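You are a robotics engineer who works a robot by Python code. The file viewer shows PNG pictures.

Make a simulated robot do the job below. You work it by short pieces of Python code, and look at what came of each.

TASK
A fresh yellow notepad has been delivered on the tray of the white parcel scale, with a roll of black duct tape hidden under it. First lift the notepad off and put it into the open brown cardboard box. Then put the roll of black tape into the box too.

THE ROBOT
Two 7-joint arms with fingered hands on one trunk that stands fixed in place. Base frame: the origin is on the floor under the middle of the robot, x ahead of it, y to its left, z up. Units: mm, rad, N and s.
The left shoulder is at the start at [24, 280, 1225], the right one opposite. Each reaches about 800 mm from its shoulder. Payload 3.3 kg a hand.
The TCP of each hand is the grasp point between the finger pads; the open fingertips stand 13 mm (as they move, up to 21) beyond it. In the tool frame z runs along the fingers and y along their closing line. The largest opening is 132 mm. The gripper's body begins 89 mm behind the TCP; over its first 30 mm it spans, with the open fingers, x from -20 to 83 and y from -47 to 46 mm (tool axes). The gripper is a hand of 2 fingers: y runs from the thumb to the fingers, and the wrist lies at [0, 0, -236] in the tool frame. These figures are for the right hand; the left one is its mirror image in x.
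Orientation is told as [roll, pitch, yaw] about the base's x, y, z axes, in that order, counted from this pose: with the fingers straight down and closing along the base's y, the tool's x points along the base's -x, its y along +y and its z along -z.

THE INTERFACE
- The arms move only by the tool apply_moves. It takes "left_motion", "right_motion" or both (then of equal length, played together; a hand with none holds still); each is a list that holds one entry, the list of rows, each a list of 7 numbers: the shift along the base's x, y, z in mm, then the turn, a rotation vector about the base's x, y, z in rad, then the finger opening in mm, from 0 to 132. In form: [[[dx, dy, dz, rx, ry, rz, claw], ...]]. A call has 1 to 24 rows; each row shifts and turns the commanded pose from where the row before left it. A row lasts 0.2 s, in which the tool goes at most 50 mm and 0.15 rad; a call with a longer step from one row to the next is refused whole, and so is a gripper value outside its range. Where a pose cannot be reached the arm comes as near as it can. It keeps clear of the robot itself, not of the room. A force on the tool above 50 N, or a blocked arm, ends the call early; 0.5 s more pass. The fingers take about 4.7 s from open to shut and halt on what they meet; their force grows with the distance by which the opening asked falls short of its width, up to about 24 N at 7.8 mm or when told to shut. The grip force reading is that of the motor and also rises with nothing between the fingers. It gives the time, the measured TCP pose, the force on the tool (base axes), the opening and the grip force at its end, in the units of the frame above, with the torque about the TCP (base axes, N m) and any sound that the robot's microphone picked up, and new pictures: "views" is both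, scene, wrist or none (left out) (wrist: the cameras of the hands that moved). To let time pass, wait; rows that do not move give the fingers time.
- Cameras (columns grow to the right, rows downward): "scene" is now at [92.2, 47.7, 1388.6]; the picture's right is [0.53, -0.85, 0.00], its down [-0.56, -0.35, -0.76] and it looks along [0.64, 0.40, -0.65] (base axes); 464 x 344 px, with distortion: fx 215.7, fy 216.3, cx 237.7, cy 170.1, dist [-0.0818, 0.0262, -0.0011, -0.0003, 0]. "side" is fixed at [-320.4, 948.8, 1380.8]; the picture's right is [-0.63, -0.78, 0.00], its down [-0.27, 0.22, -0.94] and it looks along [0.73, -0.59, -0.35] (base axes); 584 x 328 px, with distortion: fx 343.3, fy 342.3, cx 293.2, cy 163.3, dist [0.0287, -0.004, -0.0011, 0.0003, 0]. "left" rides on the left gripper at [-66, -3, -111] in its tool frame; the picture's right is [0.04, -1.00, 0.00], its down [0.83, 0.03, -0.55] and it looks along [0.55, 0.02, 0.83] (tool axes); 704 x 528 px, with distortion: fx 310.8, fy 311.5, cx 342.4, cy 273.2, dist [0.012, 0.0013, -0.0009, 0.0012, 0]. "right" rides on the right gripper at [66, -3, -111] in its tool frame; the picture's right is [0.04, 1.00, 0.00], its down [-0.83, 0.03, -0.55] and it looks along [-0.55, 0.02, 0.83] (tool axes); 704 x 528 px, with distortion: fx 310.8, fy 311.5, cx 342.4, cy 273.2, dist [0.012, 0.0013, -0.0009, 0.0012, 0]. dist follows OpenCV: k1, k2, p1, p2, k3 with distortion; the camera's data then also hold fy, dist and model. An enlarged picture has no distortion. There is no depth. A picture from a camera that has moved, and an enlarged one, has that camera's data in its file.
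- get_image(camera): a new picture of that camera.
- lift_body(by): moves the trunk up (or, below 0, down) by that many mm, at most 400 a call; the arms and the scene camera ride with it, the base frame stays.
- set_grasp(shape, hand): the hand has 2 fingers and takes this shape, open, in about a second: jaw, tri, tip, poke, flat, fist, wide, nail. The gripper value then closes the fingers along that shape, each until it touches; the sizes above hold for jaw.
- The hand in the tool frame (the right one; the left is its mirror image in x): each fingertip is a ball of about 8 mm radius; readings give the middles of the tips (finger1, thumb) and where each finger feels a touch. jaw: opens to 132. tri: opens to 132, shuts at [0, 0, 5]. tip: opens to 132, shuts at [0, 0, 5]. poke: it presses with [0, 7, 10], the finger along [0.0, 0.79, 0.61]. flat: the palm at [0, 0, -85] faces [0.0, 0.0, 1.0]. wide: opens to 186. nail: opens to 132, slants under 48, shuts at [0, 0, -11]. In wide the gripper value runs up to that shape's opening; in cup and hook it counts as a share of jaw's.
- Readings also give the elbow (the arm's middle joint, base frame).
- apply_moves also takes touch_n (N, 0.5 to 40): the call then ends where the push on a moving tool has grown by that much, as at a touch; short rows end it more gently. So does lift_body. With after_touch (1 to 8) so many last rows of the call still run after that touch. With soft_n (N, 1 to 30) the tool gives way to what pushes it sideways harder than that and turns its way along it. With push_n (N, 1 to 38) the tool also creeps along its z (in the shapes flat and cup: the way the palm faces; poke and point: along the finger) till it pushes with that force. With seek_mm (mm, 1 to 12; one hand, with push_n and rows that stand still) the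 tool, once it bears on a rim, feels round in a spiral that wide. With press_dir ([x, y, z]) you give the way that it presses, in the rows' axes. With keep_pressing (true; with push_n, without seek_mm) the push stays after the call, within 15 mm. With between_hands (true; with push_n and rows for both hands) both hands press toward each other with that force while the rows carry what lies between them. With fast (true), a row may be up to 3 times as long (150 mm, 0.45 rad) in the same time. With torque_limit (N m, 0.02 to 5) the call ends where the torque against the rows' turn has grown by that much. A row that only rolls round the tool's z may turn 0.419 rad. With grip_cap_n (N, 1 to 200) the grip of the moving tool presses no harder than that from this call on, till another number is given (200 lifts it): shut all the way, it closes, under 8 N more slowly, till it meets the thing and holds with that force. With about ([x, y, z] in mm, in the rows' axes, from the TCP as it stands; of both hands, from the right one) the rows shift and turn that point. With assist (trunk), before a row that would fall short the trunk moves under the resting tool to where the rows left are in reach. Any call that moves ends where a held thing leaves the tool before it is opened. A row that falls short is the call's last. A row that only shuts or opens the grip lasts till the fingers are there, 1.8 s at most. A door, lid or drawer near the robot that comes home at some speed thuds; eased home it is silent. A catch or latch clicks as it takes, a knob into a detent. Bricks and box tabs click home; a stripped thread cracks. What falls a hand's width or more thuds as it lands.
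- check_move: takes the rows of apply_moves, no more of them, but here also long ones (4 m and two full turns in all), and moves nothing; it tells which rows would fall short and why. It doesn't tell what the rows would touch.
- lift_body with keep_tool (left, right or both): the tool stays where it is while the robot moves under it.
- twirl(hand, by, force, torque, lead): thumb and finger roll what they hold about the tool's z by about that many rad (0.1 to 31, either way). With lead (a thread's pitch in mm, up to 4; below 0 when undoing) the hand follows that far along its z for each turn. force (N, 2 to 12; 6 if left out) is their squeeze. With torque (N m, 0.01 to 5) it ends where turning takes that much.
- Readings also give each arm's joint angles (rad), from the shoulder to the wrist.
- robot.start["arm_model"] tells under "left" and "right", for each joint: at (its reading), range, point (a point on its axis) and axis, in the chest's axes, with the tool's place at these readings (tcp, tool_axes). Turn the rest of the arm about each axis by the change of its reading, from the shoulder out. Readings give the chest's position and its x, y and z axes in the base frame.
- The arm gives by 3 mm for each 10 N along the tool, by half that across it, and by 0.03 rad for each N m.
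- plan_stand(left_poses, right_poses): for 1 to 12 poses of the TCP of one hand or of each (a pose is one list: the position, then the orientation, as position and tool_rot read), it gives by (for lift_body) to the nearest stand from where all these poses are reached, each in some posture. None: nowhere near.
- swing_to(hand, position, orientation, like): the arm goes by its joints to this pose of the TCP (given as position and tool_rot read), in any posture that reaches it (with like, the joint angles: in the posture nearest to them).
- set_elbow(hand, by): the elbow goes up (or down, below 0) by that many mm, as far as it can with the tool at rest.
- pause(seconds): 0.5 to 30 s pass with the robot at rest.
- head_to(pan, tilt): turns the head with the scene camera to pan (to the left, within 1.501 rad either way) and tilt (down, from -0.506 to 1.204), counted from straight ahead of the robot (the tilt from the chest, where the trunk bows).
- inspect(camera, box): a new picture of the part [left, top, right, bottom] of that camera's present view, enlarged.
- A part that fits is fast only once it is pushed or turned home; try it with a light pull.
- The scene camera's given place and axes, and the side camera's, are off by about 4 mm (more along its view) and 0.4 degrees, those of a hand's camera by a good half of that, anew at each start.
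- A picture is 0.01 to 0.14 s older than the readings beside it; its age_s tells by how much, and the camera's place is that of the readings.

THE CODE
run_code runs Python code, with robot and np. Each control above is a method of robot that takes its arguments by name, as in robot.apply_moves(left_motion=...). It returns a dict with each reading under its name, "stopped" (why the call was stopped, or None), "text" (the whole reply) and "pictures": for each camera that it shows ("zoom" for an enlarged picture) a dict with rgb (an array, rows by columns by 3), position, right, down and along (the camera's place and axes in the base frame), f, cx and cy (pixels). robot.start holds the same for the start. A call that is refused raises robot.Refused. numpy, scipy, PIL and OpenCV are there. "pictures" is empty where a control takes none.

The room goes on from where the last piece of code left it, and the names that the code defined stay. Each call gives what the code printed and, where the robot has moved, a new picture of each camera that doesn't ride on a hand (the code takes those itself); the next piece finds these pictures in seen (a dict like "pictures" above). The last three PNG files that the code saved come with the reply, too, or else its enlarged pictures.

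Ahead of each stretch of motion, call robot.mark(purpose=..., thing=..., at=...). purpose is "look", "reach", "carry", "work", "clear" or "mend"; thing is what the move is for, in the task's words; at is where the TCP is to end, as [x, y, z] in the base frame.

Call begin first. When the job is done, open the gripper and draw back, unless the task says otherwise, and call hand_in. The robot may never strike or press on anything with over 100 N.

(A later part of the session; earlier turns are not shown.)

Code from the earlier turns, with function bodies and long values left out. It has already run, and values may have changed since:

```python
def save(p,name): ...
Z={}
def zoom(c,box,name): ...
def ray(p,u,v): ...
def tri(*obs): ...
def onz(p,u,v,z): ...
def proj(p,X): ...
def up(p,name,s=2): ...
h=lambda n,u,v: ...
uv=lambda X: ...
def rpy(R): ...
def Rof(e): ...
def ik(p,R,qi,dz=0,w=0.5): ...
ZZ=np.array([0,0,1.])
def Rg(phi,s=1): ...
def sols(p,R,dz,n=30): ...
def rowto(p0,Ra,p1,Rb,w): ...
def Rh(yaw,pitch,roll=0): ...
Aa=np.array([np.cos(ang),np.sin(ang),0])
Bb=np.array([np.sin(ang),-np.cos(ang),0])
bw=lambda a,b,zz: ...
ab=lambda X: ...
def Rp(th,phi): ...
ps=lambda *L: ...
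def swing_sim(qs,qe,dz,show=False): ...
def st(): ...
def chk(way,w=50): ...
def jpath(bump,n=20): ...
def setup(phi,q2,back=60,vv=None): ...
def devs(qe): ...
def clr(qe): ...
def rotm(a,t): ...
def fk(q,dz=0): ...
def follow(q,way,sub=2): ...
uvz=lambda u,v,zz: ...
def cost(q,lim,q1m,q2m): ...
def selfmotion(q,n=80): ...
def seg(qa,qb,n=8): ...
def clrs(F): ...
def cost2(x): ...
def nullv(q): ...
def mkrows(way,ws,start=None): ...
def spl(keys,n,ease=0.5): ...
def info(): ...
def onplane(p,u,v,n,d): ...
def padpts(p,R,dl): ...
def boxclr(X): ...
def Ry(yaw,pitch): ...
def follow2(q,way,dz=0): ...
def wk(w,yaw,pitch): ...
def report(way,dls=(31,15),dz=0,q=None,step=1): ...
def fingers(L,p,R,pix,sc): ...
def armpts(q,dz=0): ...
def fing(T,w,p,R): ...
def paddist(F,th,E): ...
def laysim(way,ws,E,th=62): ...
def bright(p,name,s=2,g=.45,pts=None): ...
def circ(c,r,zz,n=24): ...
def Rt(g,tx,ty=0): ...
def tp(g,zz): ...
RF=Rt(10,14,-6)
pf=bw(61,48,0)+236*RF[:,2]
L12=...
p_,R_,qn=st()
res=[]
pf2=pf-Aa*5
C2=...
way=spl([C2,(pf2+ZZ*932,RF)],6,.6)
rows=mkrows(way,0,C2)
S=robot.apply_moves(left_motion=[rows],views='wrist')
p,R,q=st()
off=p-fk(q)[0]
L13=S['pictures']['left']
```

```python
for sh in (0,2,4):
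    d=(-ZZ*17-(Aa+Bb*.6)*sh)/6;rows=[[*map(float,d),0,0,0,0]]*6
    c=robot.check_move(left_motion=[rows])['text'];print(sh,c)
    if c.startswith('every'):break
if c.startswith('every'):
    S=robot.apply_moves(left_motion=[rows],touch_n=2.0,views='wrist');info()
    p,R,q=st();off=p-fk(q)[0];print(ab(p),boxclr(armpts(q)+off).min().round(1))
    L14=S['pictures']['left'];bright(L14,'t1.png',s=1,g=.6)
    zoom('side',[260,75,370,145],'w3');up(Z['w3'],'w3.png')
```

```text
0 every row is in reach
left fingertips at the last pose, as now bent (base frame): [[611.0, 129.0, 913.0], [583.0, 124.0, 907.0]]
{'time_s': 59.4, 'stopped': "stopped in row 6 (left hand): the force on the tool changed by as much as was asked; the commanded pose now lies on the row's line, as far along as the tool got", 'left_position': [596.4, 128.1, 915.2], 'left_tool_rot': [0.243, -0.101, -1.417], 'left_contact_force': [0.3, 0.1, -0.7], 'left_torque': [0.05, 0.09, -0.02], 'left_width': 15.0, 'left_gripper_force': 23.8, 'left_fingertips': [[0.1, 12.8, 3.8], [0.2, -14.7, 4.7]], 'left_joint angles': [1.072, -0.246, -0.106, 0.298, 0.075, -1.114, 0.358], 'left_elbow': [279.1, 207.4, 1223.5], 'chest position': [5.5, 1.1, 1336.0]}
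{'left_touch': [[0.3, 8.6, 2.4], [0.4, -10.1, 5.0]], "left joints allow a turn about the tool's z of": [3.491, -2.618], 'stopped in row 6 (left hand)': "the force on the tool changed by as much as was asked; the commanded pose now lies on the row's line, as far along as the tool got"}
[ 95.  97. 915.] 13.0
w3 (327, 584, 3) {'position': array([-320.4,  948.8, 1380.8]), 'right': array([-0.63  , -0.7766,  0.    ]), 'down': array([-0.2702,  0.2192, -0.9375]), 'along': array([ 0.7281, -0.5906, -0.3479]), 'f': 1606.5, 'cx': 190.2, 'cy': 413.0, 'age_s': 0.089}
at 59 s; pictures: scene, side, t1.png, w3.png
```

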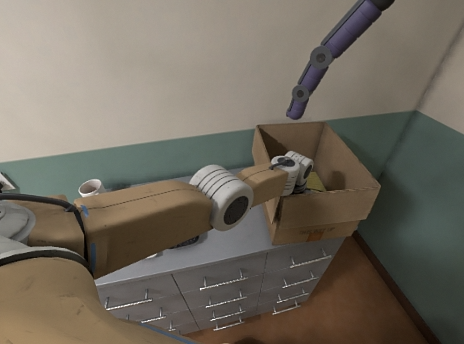

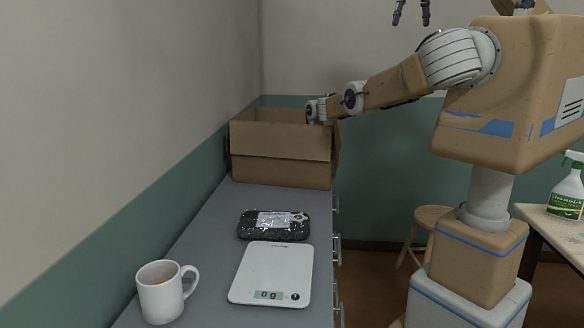

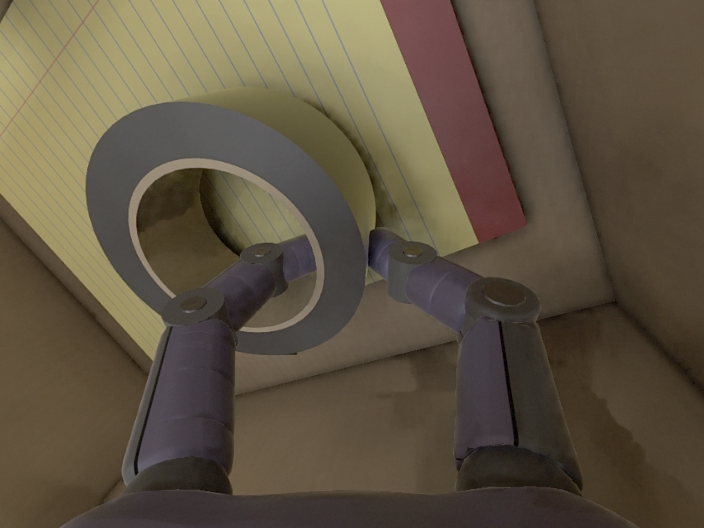

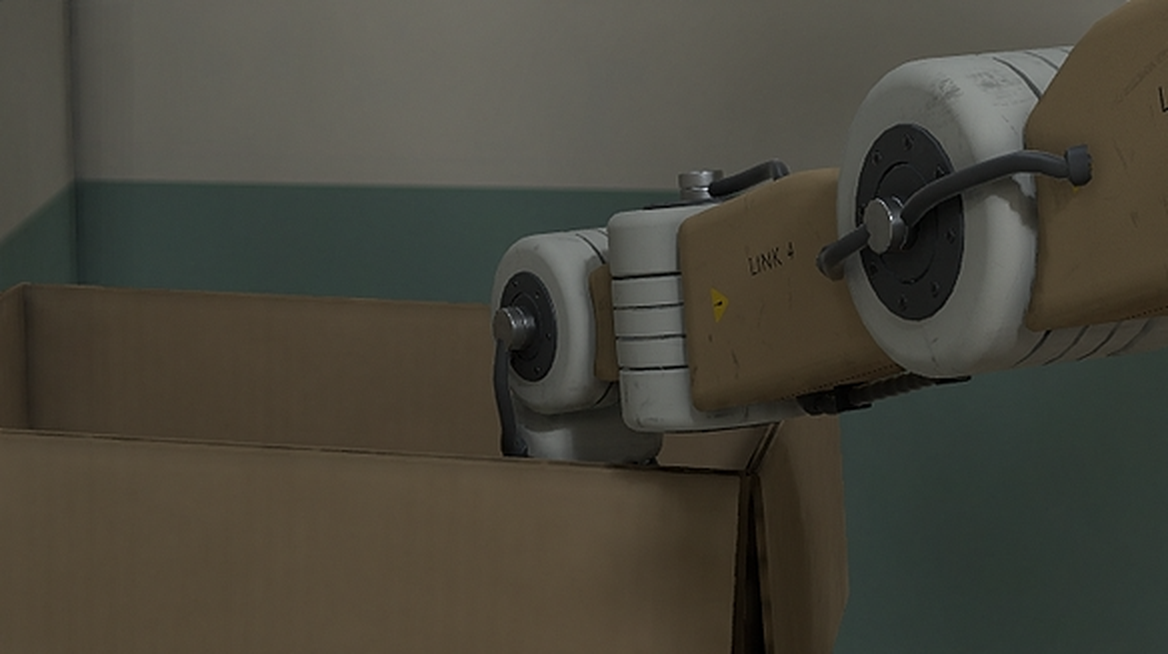

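```python
p_,R_,qn=st();C2=(p_,RF);off=p_-fk(qn)[0]
keys=[C2,(p_+ZZ*45,RF),(bw(100,100,1040),RF),(bw(108,100,1130),Rt(10,20,-6)),(bw(115,90,1215),Rt(10,32,-6))]
way=spl(keys,16,.6);ws=np.array([48 if p[2]<1000 else (60 if p[2]<1080 else 132) for p,R in way])
rows=[[0,0,0,0,0,0,48]]+mkrows(way,ws,C2)
c=robot.check_move(left_motion=[rows])['text'];print(c)
Qf=follow2(qn,[(p-off,R) for p,R in way]);cl=[round(boxclr(armpts(q)+off).min()) for q in Qf];print(cl,Qf[-1].round(2))
if c.startswith('every') and min(cl)>10:
    robot.mark(purpose='clear',thing='roll of black duct tape',at=way[-1][0].tolist())
    S=robot.apply_moves(left_motion=[rows],views='wrist');info()
    L15=S['pictures']['left'];bright(L15,'t1.png',s=2,g=.7)
    zoom('side',[120,60,400,328],'w3');up(Z['w3'],'w3.png')
    zoom('scene',[230,100,390,250],'w4');up(Z['w4'],'w4.png')
```

```text
every row is in reach
left fingertips at the last pose, as now bent (base frame): [[620.0, 145.0, 1219.0], [597.0, 141.0, 1203.0]]
[18, 19, 19, 19, 22, 33, 39, 54, 73, 92, 110, 125, 139, 151, 161, 168] [ 1.13 -0.16 -0.27  1.29  0.07 -1.87  0.4 ]
{'time_s': 64.6, 'stopped': None, 'left_position': [607.4, 142.5, 1215.8], 'left_tool_rot': [0.558, -0.092, -1.454], 'left_contact_force': [-0.4, 0.6, 0.2], 'left_torque': [-0.03, -0.03, -0.01], 'left_width': 131.1, 'left_gripper_force': 0.1, 'left_fingertips': [[1.0, 72.7, 5.2], [-0.2, -75.0, 5.1]], 'left_joint angles': [1.124, -0.169, -0.258, 1.3, 0.03, -1.869, 0.429], 'left_elbow': [291.4, 224.7, 1236.0], 'chest position': [5.3, 1.1, 1335.9]}
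{"left joints allow a turn about the tool's z of": [4.538, -3.665]}
w3 (327, 584, 3) {'position': array([-320.4,  948.8, 1380.8]), 'right': array([-0.63  , -0.7766,  0.    ]), 'down': array([-0.2702,  0.2192, -0.9375]), 'along': array([ 0.7281, -0.5906, -0.3479]), 'f': 419.9, 'cx': 332.0, 'cy': 126.2, 'age_s': 0.065}
w4 (348, 464, 3) {'position': array([  89.7,   46. , 1499.4]), 'right': array([ 0.5272, -0.8497, -0.0015]), 'down': array([-0.5569, -0.3442, -0.7559]), 'along': array([ 0.6418,  0.3994, -0.6546]), 'f': 479.9, 'cx': 63.0, 'cy': 161.8, 'age_s': 0.039}
at 65 s; pictures: scene, side, t1.png, w3.png, w4.png
```

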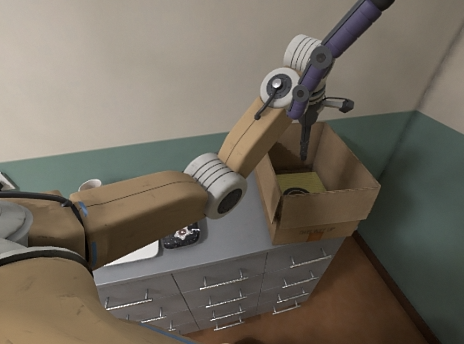

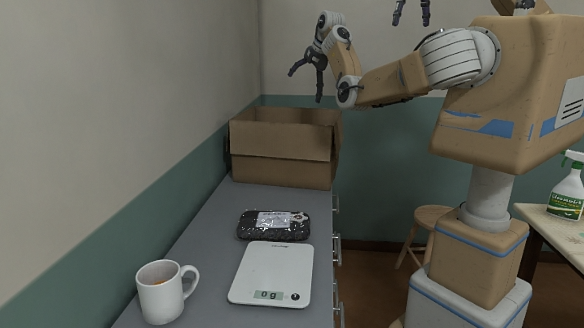

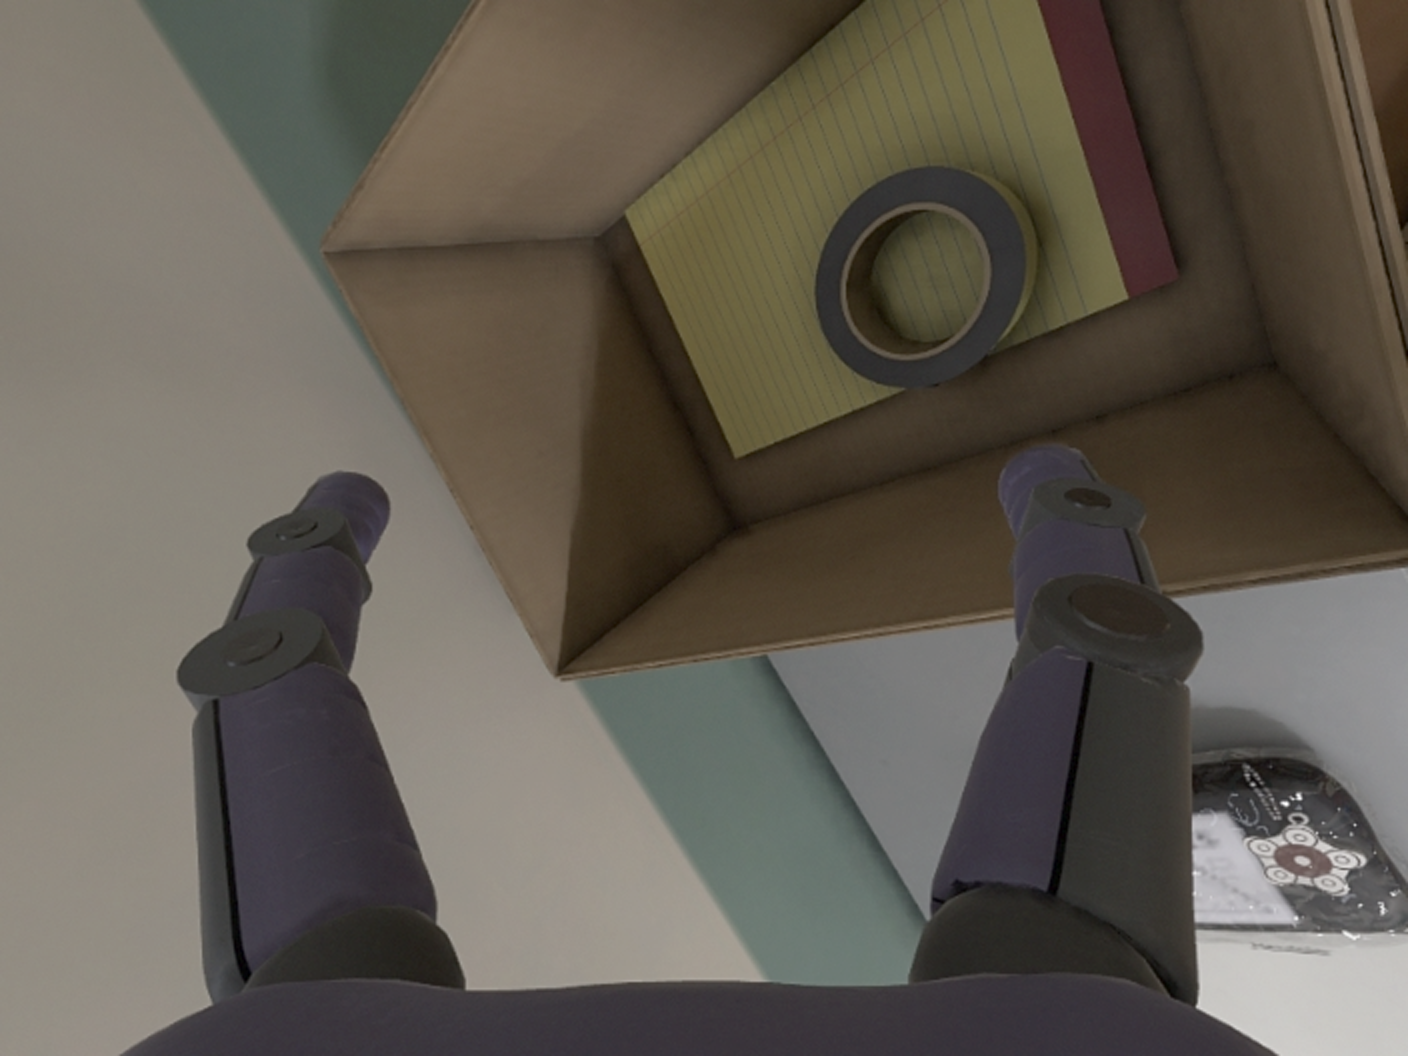

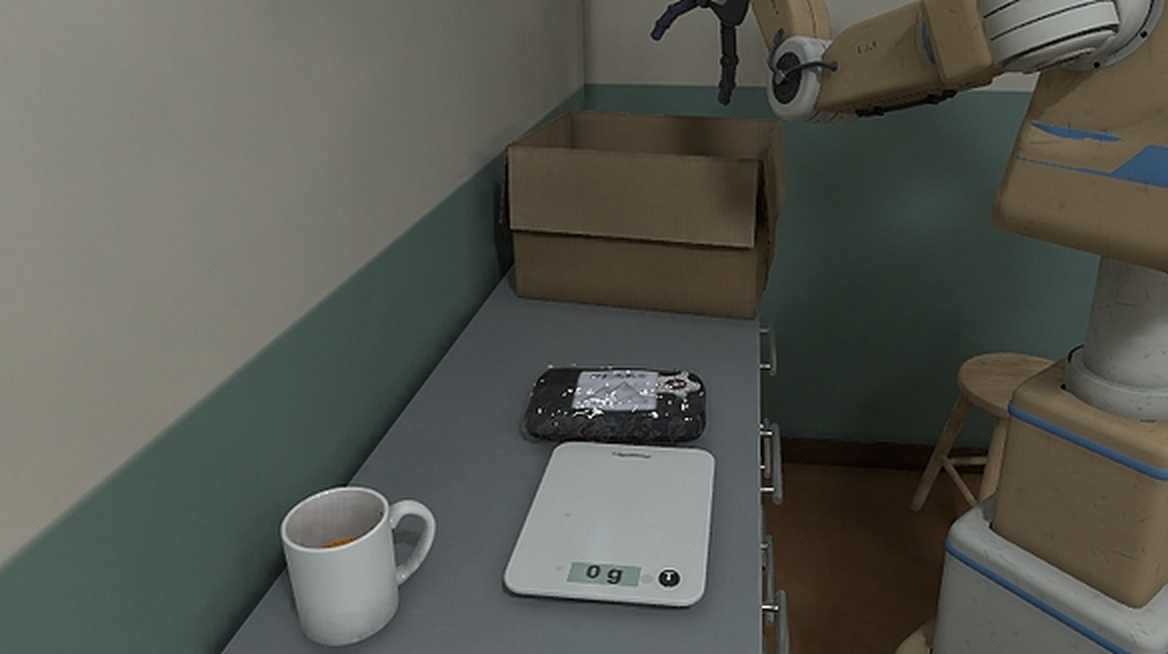

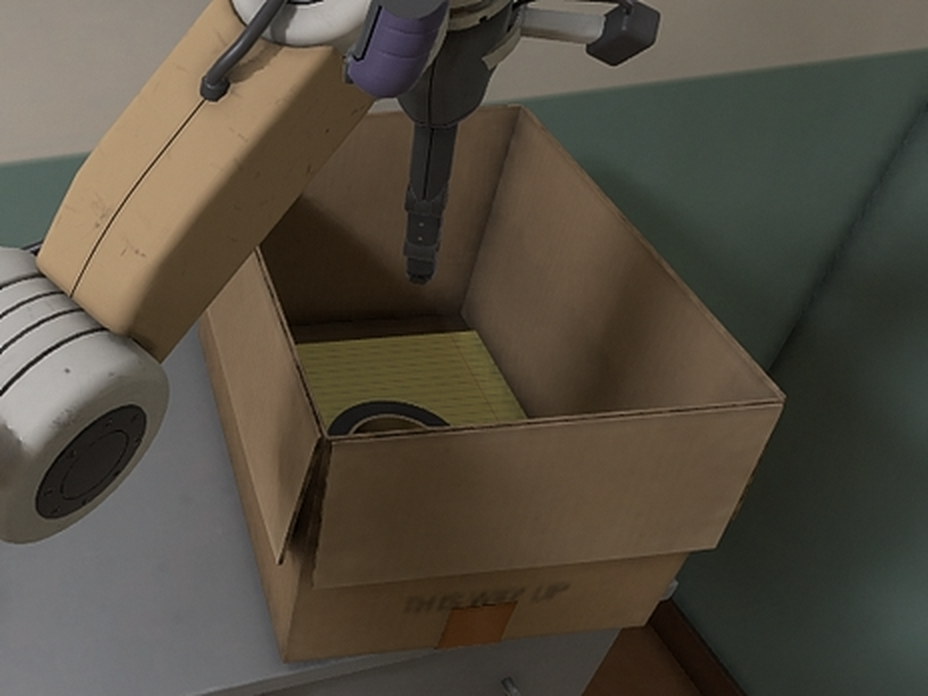

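Request:
hand_in()

```text
Handed in.
```

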